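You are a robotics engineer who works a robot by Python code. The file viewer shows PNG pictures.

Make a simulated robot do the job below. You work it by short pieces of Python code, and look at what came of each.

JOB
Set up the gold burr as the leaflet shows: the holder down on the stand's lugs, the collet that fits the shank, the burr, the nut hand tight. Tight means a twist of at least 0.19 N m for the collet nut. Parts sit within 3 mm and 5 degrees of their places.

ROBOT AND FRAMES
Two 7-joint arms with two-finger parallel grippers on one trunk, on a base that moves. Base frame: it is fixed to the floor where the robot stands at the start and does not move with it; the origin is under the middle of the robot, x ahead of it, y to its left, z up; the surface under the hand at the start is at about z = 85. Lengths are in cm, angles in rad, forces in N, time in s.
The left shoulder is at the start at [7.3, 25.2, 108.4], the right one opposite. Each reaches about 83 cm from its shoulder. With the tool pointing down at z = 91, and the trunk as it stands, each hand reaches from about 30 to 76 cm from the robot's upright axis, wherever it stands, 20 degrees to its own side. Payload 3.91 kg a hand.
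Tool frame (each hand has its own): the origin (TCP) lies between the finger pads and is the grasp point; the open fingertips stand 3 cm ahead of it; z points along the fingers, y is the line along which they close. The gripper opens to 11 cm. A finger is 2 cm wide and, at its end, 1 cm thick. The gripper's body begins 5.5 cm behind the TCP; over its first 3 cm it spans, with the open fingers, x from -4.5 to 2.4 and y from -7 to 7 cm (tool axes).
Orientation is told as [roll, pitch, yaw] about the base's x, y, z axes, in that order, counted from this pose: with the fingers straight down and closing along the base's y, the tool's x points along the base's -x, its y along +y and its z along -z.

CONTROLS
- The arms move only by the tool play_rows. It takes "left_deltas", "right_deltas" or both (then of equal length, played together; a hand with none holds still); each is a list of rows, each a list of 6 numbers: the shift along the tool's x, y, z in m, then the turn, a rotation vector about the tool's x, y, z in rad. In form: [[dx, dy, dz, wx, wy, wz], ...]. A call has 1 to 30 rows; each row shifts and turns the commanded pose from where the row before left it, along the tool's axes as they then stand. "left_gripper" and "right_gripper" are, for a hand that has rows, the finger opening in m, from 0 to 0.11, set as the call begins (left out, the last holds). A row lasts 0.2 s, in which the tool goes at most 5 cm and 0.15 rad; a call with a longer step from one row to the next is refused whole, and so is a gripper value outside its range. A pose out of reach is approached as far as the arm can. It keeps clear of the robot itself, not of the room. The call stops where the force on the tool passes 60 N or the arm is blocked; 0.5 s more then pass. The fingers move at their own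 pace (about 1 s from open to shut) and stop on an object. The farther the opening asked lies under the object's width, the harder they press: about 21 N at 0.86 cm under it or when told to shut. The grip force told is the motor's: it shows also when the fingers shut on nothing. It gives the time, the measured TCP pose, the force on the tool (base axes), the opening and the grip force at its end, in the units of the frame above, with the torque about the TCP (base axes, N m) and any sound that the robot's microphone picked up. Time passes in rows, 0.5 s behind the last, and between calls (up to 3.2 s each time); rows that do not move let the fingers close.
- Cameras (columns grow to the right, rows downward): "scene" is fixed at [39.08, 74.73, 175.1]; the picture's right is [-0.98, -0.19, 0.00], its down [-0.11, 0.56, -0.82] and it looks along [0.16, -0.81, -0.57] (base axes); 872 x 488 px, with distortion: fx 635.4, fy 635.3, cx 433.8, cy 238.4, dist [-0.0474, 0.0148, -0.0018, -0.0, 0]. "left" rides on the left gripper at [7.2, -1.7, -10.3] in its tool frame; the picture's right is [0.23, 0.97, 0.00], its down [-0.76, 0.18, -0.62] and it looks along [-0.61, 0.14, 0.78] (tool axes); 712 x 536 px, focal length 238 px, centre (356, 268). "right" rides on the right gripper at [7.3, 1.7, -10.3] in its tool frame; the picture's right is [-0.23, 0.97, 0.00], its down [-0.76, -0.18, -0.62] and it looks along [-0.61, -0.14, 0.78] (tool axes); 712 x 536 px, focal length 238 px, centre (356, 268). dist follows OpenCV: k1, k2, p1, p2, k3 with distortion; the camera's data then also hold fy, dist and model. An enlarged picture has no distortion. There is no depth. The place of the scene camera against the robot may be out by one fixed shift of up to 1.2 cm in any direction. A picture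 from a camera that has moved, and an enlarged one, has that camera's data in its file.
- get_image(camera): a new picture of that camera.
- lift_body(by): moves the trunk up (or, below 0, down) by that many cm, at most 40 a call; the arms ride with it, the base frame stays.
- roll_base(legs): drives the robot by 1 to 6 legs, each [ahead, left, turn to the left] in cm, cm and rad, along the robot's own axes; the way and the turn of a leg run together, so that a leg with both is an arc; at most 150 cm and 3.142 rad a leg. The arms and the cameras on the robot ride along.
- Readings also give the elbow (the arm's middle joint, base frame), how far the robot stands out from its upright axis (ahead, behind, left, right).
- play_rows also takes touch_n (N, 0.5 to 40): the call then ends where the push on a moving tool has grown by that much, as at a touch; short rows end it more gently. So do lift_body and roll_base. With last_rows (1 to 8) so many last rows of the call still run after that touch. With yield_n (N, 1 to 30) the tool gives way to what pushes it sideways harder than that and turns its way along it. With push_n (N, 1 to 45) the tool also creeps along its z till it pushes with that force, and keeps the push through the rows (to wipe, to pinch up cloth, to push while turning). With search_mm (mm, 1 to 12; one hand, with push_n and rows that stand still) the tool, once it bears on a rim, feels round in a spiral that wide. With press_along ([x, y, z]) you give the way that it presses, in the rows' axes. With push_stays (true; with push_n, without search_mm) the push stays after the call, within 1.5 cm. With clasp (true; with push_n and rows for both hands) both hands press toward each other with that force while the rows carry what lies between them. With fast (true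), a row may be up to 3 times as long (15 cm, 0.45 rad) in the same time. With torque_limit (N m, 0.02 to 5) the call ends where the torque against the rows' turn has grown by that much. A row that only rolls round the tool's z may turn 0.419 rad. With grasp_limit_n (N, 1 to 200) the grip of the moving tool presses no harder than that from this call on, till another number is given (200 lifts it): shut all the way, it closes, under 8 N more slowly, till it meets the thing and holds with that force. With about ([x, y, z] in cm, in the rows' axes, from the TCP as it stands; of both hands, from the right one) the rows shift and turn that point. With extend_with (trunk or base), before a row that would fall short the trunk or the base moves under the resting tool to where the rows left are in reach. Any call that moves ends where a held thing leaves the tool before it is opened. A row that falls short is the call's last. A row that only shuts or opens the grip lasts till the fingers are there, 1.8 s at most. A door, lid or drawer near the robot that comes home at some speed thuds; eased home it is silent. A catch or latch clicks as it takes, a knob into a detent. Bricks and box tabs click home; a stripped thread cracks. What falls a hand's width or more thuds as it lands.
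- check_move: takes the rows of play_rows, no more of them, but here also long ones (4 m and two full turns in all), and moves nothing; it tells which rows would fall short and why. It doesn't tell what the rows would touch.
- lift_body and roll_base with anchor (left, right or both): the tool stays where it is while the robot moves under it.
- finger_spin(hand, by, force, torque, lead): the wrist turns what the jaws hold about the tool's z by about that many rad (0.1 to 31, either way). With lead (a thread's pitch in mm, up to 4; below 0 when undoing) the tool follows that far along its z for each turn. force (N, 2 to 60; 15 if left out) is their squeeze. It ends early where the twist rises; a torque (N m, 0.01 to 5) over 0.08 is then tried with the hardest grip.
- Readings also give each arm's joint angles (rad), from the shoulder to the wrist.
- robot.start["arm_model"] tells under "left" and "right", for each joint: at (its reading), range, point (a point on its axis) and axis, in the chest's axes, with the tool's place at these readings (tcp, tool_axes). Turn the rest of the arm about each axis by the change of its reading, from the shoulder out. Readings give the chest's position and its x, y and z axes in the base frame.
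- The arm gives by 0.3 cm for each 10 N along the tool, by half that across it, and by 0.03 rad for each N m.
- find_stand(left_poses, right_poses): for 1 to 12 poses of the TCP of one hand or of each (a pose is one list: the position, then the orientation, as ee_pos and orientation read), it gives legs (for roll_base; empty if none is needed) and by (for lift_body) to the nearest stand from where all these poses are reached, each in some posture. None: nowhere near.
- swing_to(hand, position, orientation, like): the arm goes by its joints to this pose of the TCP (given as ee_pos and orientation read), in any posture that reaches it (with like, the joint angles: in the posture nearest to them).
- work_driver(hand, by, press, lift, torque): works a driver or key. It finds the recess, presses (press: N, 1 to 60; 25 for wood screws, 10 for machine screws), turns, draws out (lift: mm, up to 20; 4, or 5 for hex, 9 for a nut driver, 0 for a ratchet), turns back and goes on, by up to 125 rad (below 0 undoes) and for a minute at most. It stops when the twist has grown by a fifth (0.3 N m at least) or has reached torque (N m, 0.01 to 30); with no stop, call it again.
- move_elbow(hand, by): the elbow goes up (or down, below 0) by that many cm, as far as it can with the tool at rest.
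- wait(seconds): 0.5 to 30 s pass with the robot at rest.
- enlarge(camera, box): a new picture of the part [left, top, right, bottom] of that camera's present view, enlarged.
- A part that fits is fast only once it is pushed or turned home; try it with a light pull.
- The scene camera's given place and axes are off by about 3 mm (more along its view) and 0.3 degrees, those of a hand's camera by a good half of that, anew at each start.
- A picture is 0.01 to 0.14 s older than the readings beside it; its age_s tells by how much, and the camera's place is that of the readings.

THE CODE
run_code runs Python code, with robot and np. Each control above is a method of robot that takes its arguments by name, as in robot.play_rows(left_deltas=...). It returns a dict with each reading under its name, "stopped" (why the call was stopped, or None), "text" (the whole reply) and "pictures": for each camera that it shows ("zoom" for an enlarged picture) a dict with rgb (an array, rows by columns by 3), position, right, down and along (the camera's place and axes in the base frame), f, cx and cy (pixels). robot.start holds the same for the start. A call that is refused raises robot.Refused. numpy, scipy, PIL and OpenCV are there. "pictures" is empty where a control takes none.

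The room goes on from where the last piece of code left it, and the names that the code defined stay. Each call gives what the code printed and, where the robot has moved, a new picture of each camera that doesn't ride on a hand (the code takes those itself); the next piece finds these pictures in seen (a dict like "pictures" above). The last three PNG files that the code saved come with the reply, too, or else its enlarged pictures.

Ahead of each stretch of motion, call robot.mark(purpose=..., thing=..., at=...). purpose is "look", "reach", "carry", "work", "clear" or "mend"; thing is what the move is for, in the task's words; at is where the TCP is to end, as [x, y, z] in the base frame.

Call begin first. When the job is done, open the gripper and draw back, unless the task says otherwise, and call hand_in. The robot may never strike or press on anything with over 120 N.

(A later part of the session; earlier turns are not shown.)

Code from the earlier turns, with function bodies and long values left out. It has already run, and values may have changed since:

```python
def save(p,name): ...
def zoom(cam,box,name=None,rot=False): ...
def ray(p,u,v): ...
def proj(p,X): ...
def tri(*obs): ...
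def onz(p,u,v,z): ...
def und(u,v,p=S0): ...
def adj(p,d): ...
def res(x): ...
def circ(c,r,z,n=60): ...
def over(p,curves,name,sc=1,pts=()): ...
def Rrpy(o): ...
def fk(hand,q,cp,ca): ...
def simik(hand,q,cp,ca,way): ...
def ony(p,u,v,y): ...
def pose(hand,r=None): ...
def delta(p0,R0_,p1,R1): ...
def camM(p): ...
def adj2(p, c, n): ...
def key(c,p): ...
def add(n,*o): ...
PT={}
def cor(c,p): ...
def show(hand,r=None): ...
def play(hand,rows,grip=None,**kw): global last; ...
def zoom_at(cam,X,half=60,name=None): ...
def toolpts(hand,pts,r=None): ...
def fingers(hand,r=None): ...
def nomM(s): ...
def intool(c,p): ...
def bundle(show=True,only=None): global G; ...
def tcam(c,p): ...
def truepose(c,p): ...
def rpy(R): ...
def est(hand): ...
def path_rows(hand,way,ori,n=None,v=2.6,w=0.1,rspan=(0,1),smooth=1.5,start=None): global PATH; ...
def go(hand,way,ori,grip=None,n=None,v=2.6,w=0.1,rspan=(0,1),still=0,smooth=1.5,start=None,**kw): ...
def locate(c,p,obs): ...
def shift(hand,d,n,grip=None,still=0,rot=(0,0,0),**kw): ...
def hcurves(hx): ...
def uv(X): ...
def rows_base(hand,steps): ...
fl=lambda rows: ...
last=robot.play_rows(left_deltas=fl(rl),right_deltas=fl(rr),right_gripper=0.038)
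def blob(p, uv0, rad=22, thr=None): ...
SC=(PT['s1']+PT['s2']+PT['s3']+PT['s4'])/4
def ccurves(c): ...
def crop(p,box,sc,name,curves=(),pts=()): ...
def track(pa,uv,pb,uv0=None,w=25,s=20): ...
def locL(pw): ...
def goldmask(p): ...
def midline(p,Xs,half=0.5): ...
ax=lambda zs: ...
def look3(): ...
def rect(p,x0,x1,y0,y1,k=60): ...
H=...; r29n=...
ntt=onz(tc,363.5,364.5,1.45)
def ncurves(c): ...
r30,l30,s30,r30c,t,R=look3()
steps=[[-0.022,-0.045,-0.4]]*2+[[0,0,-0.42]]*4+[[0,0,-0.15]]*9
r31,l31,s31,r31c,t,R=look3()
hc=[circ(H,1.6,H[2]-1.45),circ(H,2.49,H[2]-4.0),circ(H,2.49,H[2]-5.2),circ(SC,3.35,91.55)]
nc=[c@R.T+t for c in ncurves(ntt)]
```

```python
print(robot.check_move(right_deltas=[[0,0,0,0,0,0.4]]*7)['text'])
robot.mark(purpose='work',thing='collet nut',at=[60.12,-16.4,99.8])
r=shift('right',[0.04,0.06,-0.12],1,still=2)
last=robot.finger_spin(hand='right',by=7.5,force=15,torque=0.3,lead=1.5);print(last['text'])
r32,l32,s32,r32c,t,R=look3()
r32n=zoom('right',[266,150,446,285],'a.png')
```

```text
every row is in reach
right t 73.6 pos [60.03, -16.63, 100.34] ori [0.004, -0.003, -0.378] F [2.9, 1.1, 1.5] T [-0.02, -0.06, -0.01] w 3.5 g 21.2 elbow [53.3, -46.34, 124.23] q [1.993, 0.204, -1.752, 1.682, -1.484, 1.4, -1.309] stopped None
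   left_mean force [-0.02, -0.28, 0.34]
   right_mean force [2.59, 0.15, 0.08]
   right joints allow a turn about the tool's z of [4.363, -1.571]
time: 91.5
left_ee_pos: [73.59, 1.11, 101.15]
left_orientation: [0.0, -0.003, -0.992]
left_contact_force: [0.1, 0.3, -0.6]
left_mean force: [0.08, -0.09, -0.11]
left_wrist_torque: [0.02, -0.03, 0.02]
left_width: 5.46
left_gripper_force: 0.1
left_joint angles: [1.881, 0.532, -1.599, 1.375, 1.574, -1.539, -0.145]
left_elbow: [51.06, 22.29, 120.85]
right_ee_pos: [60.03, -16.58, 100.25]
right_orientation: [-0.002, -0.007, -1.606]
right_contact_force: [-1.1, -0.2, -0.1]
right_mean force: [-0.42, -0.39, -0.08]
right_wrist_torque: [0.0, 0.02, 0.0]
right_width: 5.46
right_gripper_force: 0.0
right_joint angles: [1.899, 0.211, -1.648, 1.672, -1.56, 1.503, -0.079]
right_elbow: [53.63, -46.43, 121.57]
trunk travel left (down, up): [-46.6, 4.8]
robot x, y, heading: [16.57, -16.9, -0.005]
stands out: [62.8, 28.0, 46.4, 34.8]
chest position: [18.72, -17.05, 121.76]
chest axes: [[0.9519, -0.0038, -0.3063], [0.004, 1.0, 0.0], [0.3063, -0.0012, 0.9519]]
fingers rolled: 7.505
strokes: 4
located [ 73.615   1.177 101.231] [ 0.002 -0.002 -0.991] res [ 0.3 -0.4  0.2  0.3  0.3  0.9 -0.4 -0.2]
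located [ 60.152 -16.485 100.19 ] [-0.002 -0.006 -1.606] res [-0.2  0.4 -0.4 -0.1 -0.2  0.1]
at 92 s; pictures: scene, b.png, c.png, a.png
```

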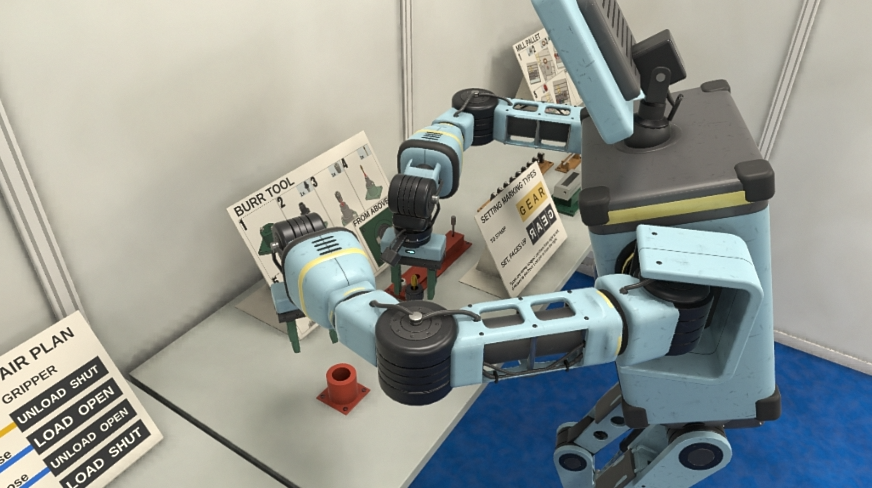

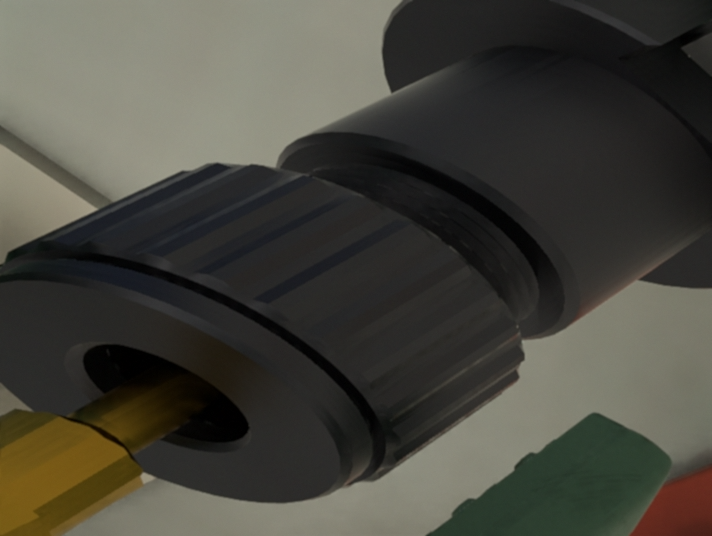

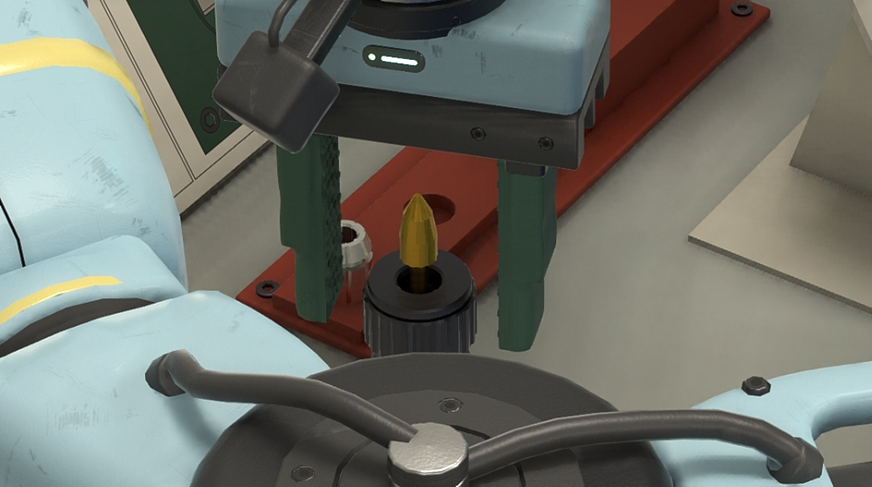

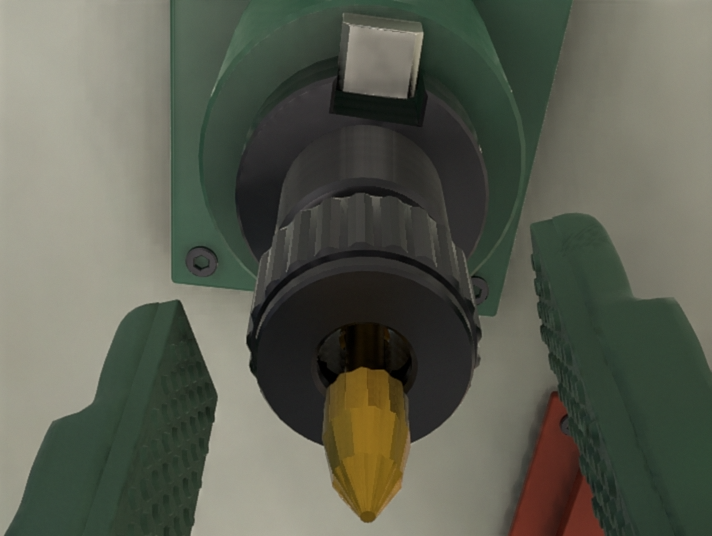

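```python
print('nut top',tri((cor('L',l32),158,394),(cor('R',r32n),365,367),(cor('S',s32),419.5,278)))
robot.mark(purpose='work',thing='collet nut',at=[60.12,-16.4,99.8])
last=robot.finger_spin(hand='right',by=24,force=15,torque=0.3,lead=1.5);print(last['text'])
try:
    r33,l33,s33,r33c,t,R=look3()
except Exception as ex: print(ex)
r33n=zoom('right',[266,150,446,285],'a.png')
```

```text
nut top (array([ 60.14, -16.45,  98.9 ]), [0.03, 0.05, 0.05])
time: 141.0
left_ee_pos: [73.59, 1.11, 101.15]
left_orientation: [0.0, -0.003, -0.992]
left_contact_force: [-0.5, -0.2, 0.5]
left_mean force: [0.14, -0.2, -0.16]
left_wrist_torque: [0.0, 0.01, 0.01]
left_width: 5.46
left_gripper_force: 0.0
left_joint angles: [1.881, 0.532, -1.599, 1.375, 1.574, -1.539, -0.145]
left_elbow: [51.06, 22.29, 120.85]
right_ee_pos: [60.23, -16.38, 99.91]
right_orientation: [-0.001, -0.009, -2.452]
right_contact_force: [0.1, 0.1, -0.9]
right_mean force: [0.19, 0.22, -0.18]
right_wrist_torque: [0.02, 0.0, 0.02]
right_width: 5.45
right_gripper_force: 0.0
right_joint angles: [1.74, 0.208, -1.473, 1.667, -1.696, 1.658, 0.752]
right_elbow: [53.51, -46.39, 116.73]
trunk travel left (down, up): [-46.6, 4.8]
robot x, y, heading: [16.57, -16.9, -0.005]
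stands out: [62.8, 28.0, 46.4, 34.9]
chest position: [18.72, -17.05, 121.76]
chest axes: [[0.9519, -0.0038, -0.3063], [0.004, 1.0, 0.0], [0.3063, -0.0012, 0.9519]]
fingers rolled: 17.523
strokes: 9
stopped: the twist at the wrist rose to the torque asked for
located [ 73.619   1.173 101.232] [ 0.001 -0.002 -0.991] res [ 0.3 -0.6  0.2  0.   0.2  1.  -0.3  0.2]
located [ 60.159 -16.443  99.878] [-0.001 -0.007 -2.449] res [ 0.1  0.1 -0.5  0.4]
at 141 s; pictures: scene, b.png, c.png, a.png
```

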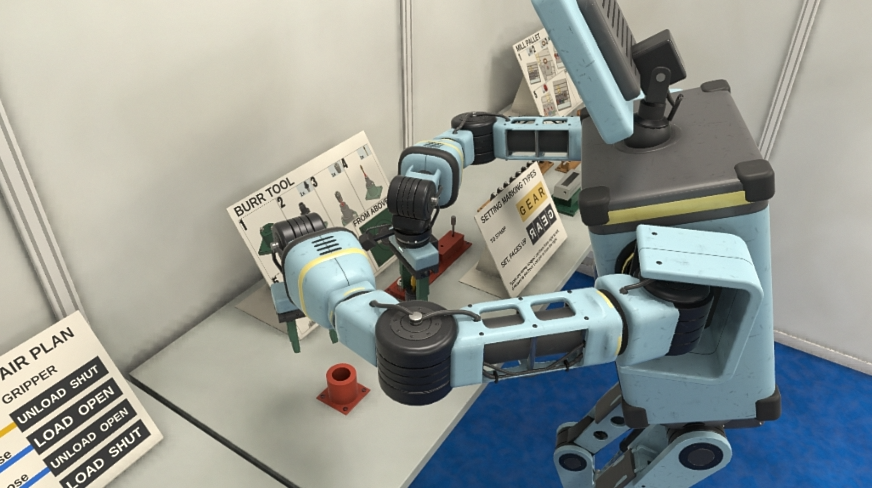

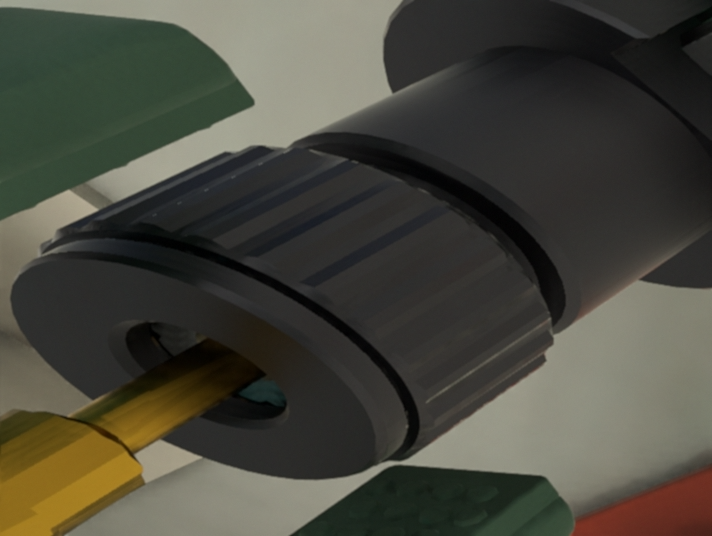

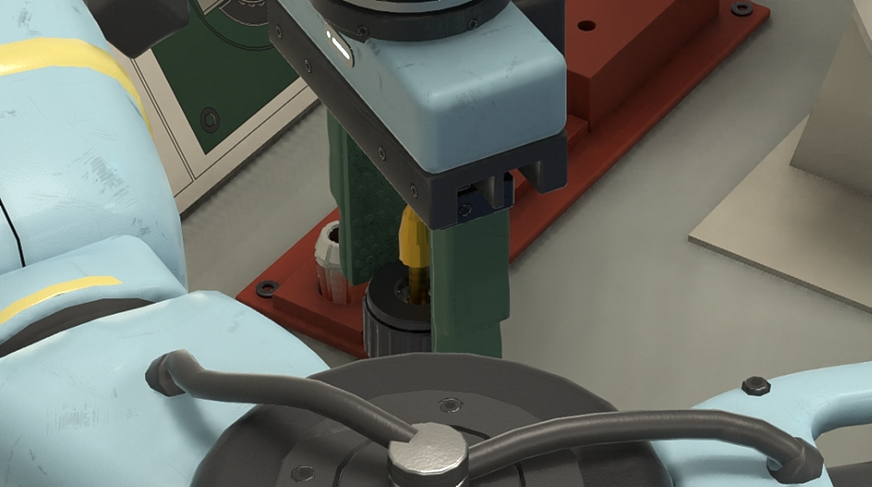

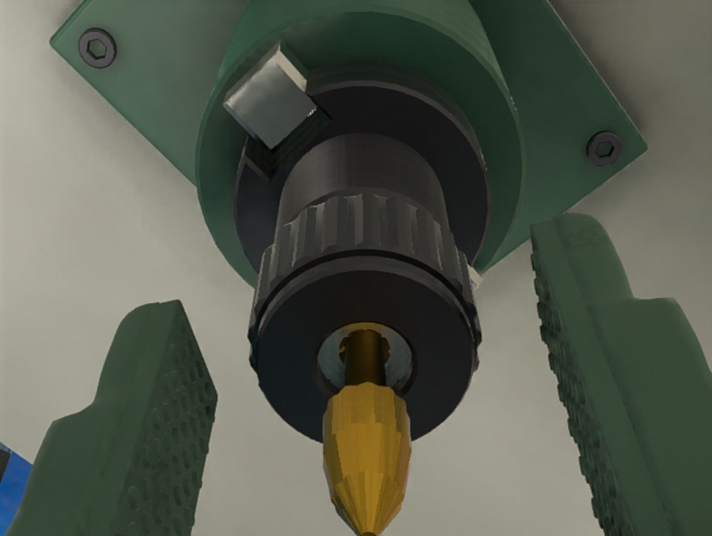

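```python
r33w=zoom('right',[216,95,496,305],'a.png')
ob=[]
for n in('s1','s2','s3','s4'):
    q=proj(cor('R',r33w),PT[n]);print(n,q)
    try:
        b_=blob(r33w,q,14)
        if np.linalg.norm(q-b_)<6: ob.append((n,*b_))
    except Exception as ex: pass
t,R=locate('R',r33w,ob)
N_,e_=tri((cor('L',l33),199,373),(cor('R',r33n),365,367));print('nut top',N_,e_)
nc=[circ(H,0.79,N_[2]),circ(H,1.62,N_[2]),circ(H,1.8,N_[2]-2.05)]
over(cor('L',l33),nc+hc,'b.png',1.5);over(cor('R',r33n),nc[:2]+[circ(H,0.4,98.03,20)],'c.png',1.5)
```

```text
s1 [367.638 349.246]
s2 [189.142 171.222]
s3 [343.994   0.589]
s4 [515.335 236.329]
located [ 60.235 -16.425  99.954] [-0.001 -0.006 -2.449] res [ 0.4  1.9  0.2 -2.5 -1.   1.8]
nut top [ 60.15 -16.48  98.44] [0.03, 0.03]
at 141 s; pictures: a.png, b.png, c.png
```

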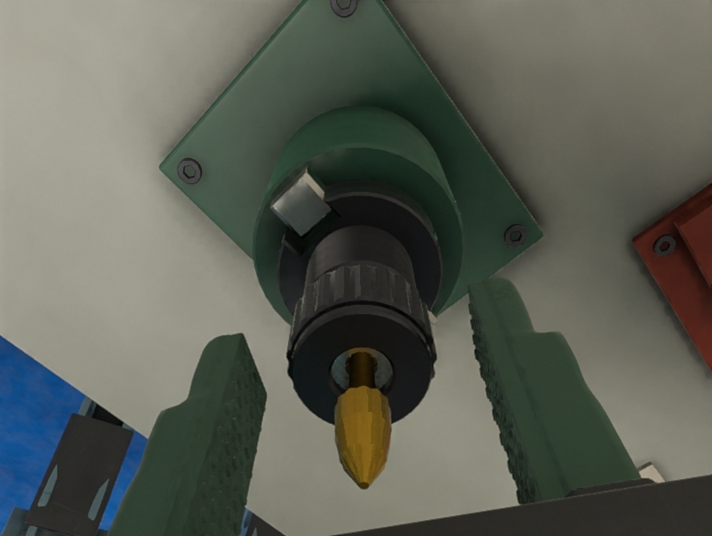

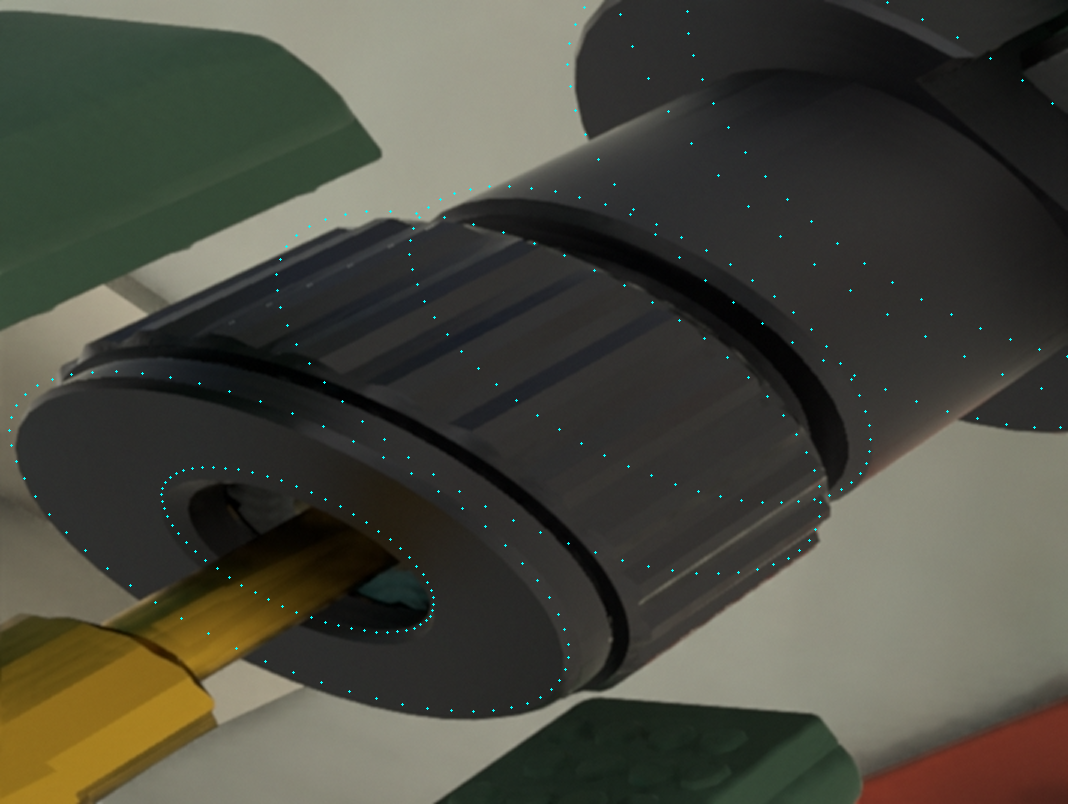

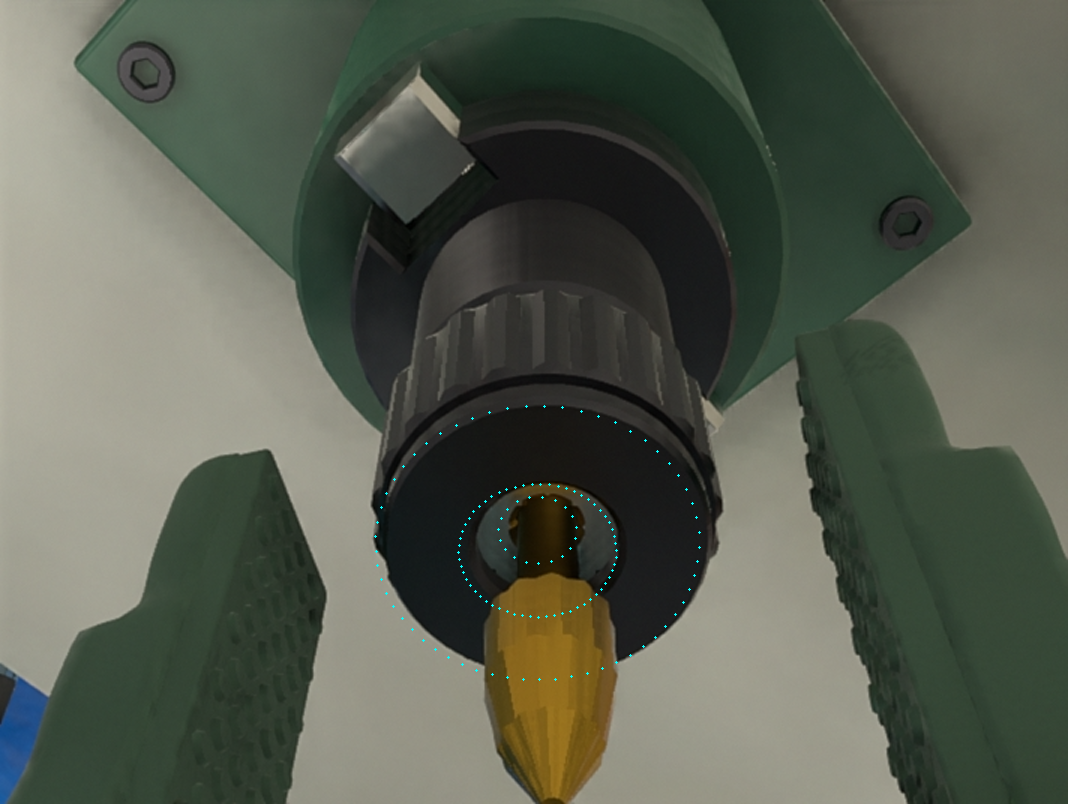

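```python
t,R=locate('R',r33w,[('s2',189.5,171),('s4',516,235.5),('t1',664.5,244.5)])
rows=path_rows('right',[[t[0],t[1],107.5],[62,-26,113]],[0,0,-2.45],n=9,smooth=1.2,start=(t,R))
print(robot.check_move(right_deltas=fl(rows))['text'])
robot.mark(purpose='clear',thing='collet nut',at=[62,-26,113])
r=play('right',rows,grip=0.08)
l34=zoom('left',[0,110,240,290],'a.png')
s34=zoom_at('scene',[60.1,-16.4,101],72,'b.png')
R34=robot.get_image(camera='right')['pictures']['right']
r34=zoom_at('right',[60.1,-16.4,95],90,'c.png')
```

```text
located [ 60.149 -16.442  99.924] [-0.001 -0.007 -2.449] res [-0.1 -0.3 -0.8  0.1  0.4  1.4]
every row is in reach
right t 143.2 pos [62.06, -26.18, 112.85] ori [0.0, -0.002, -2.45] F [0.3, -0.2, -1.0] T [0.02, 0.04, -0.02] w 8.04 g 0.0 elbow [51.44, -54.58, 126.01] q [2.018, 0.456, -1.421, 1.744, -1.412, 1.756, 0.614] stopped None
   right joints allow a turn about the tool's z of [2.443, -3.491]
at 143 s; pictures: scene, a.png, b.png, c.png
```

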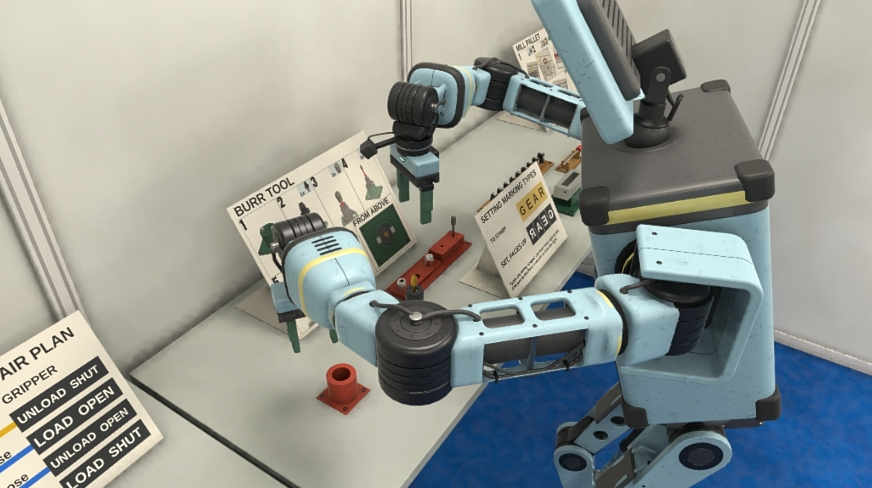

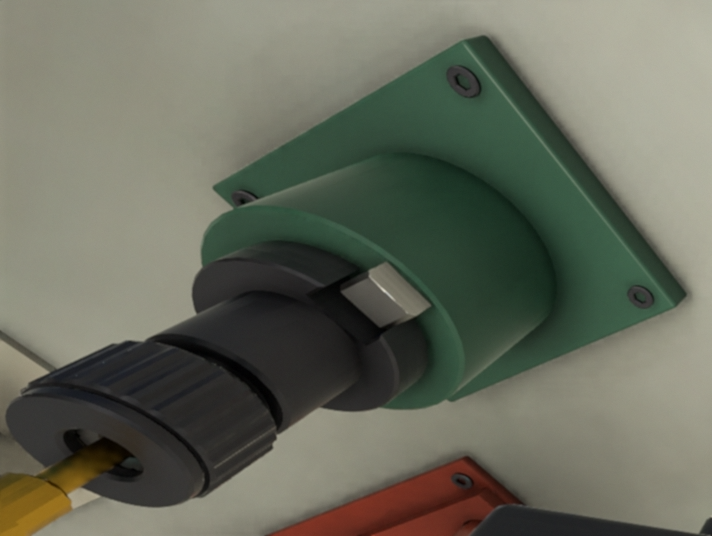

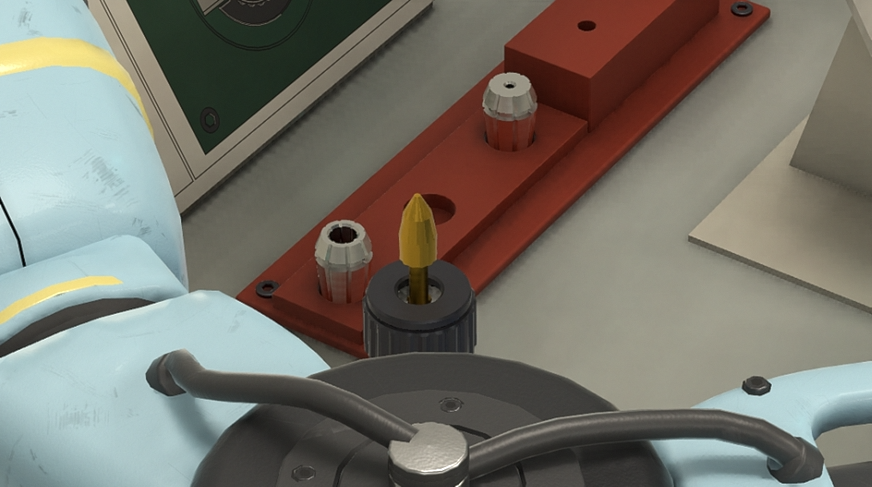

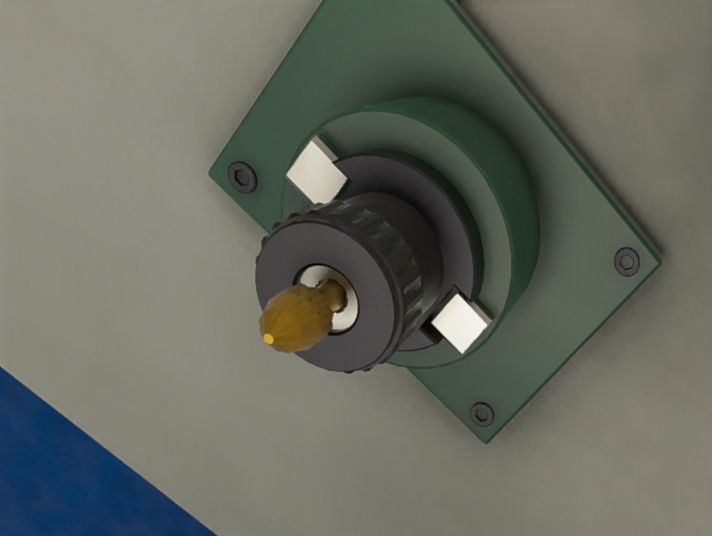

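```python
locate('R',r34,[('s2',242.5,177.5),('s4',627,262),('s1',482.5,414)]);locL(l34)
tp,e1=tri((cor('R',r34),269,339),(cor('S',s34),417,195));N_,e2=tri((cor('R',r34),326,299),(cor('S',s34),419.5,289),(cor('L',l34),99,453))
print('tip',tp,e1,'nut',N_,e2,'stand',SC,'lean deg',np.degrees(np.linalg.norm((tp-SC)[:2])/(tp[2]-91.6)))
```

```text
located [ 62.04  -26.083 112.921] [-0.001 -0.001 -2.449] res [-0.3 -0.2  0.3 -0.4 -0.1  0.5]
located [ 73.602   1.165 101.197] [ 0.001 -0.002 -0.991] res [ 0.1 -0.4  0.3  0.4 -0.1  0.5 -0.  -0. ]
tip [ 60.16 -16.47 102.22] [0.01, 0.01] nut [ 60.13 -16.45  98.46] [0.03, 0.04, 0.04] stand [ 60.168 -16.426  86.419] lean deg 0.24367400812678952
at 143 s; pictures: none, as the robot has not moved
```

Request:
hand_in()

```text
Handed in.
```

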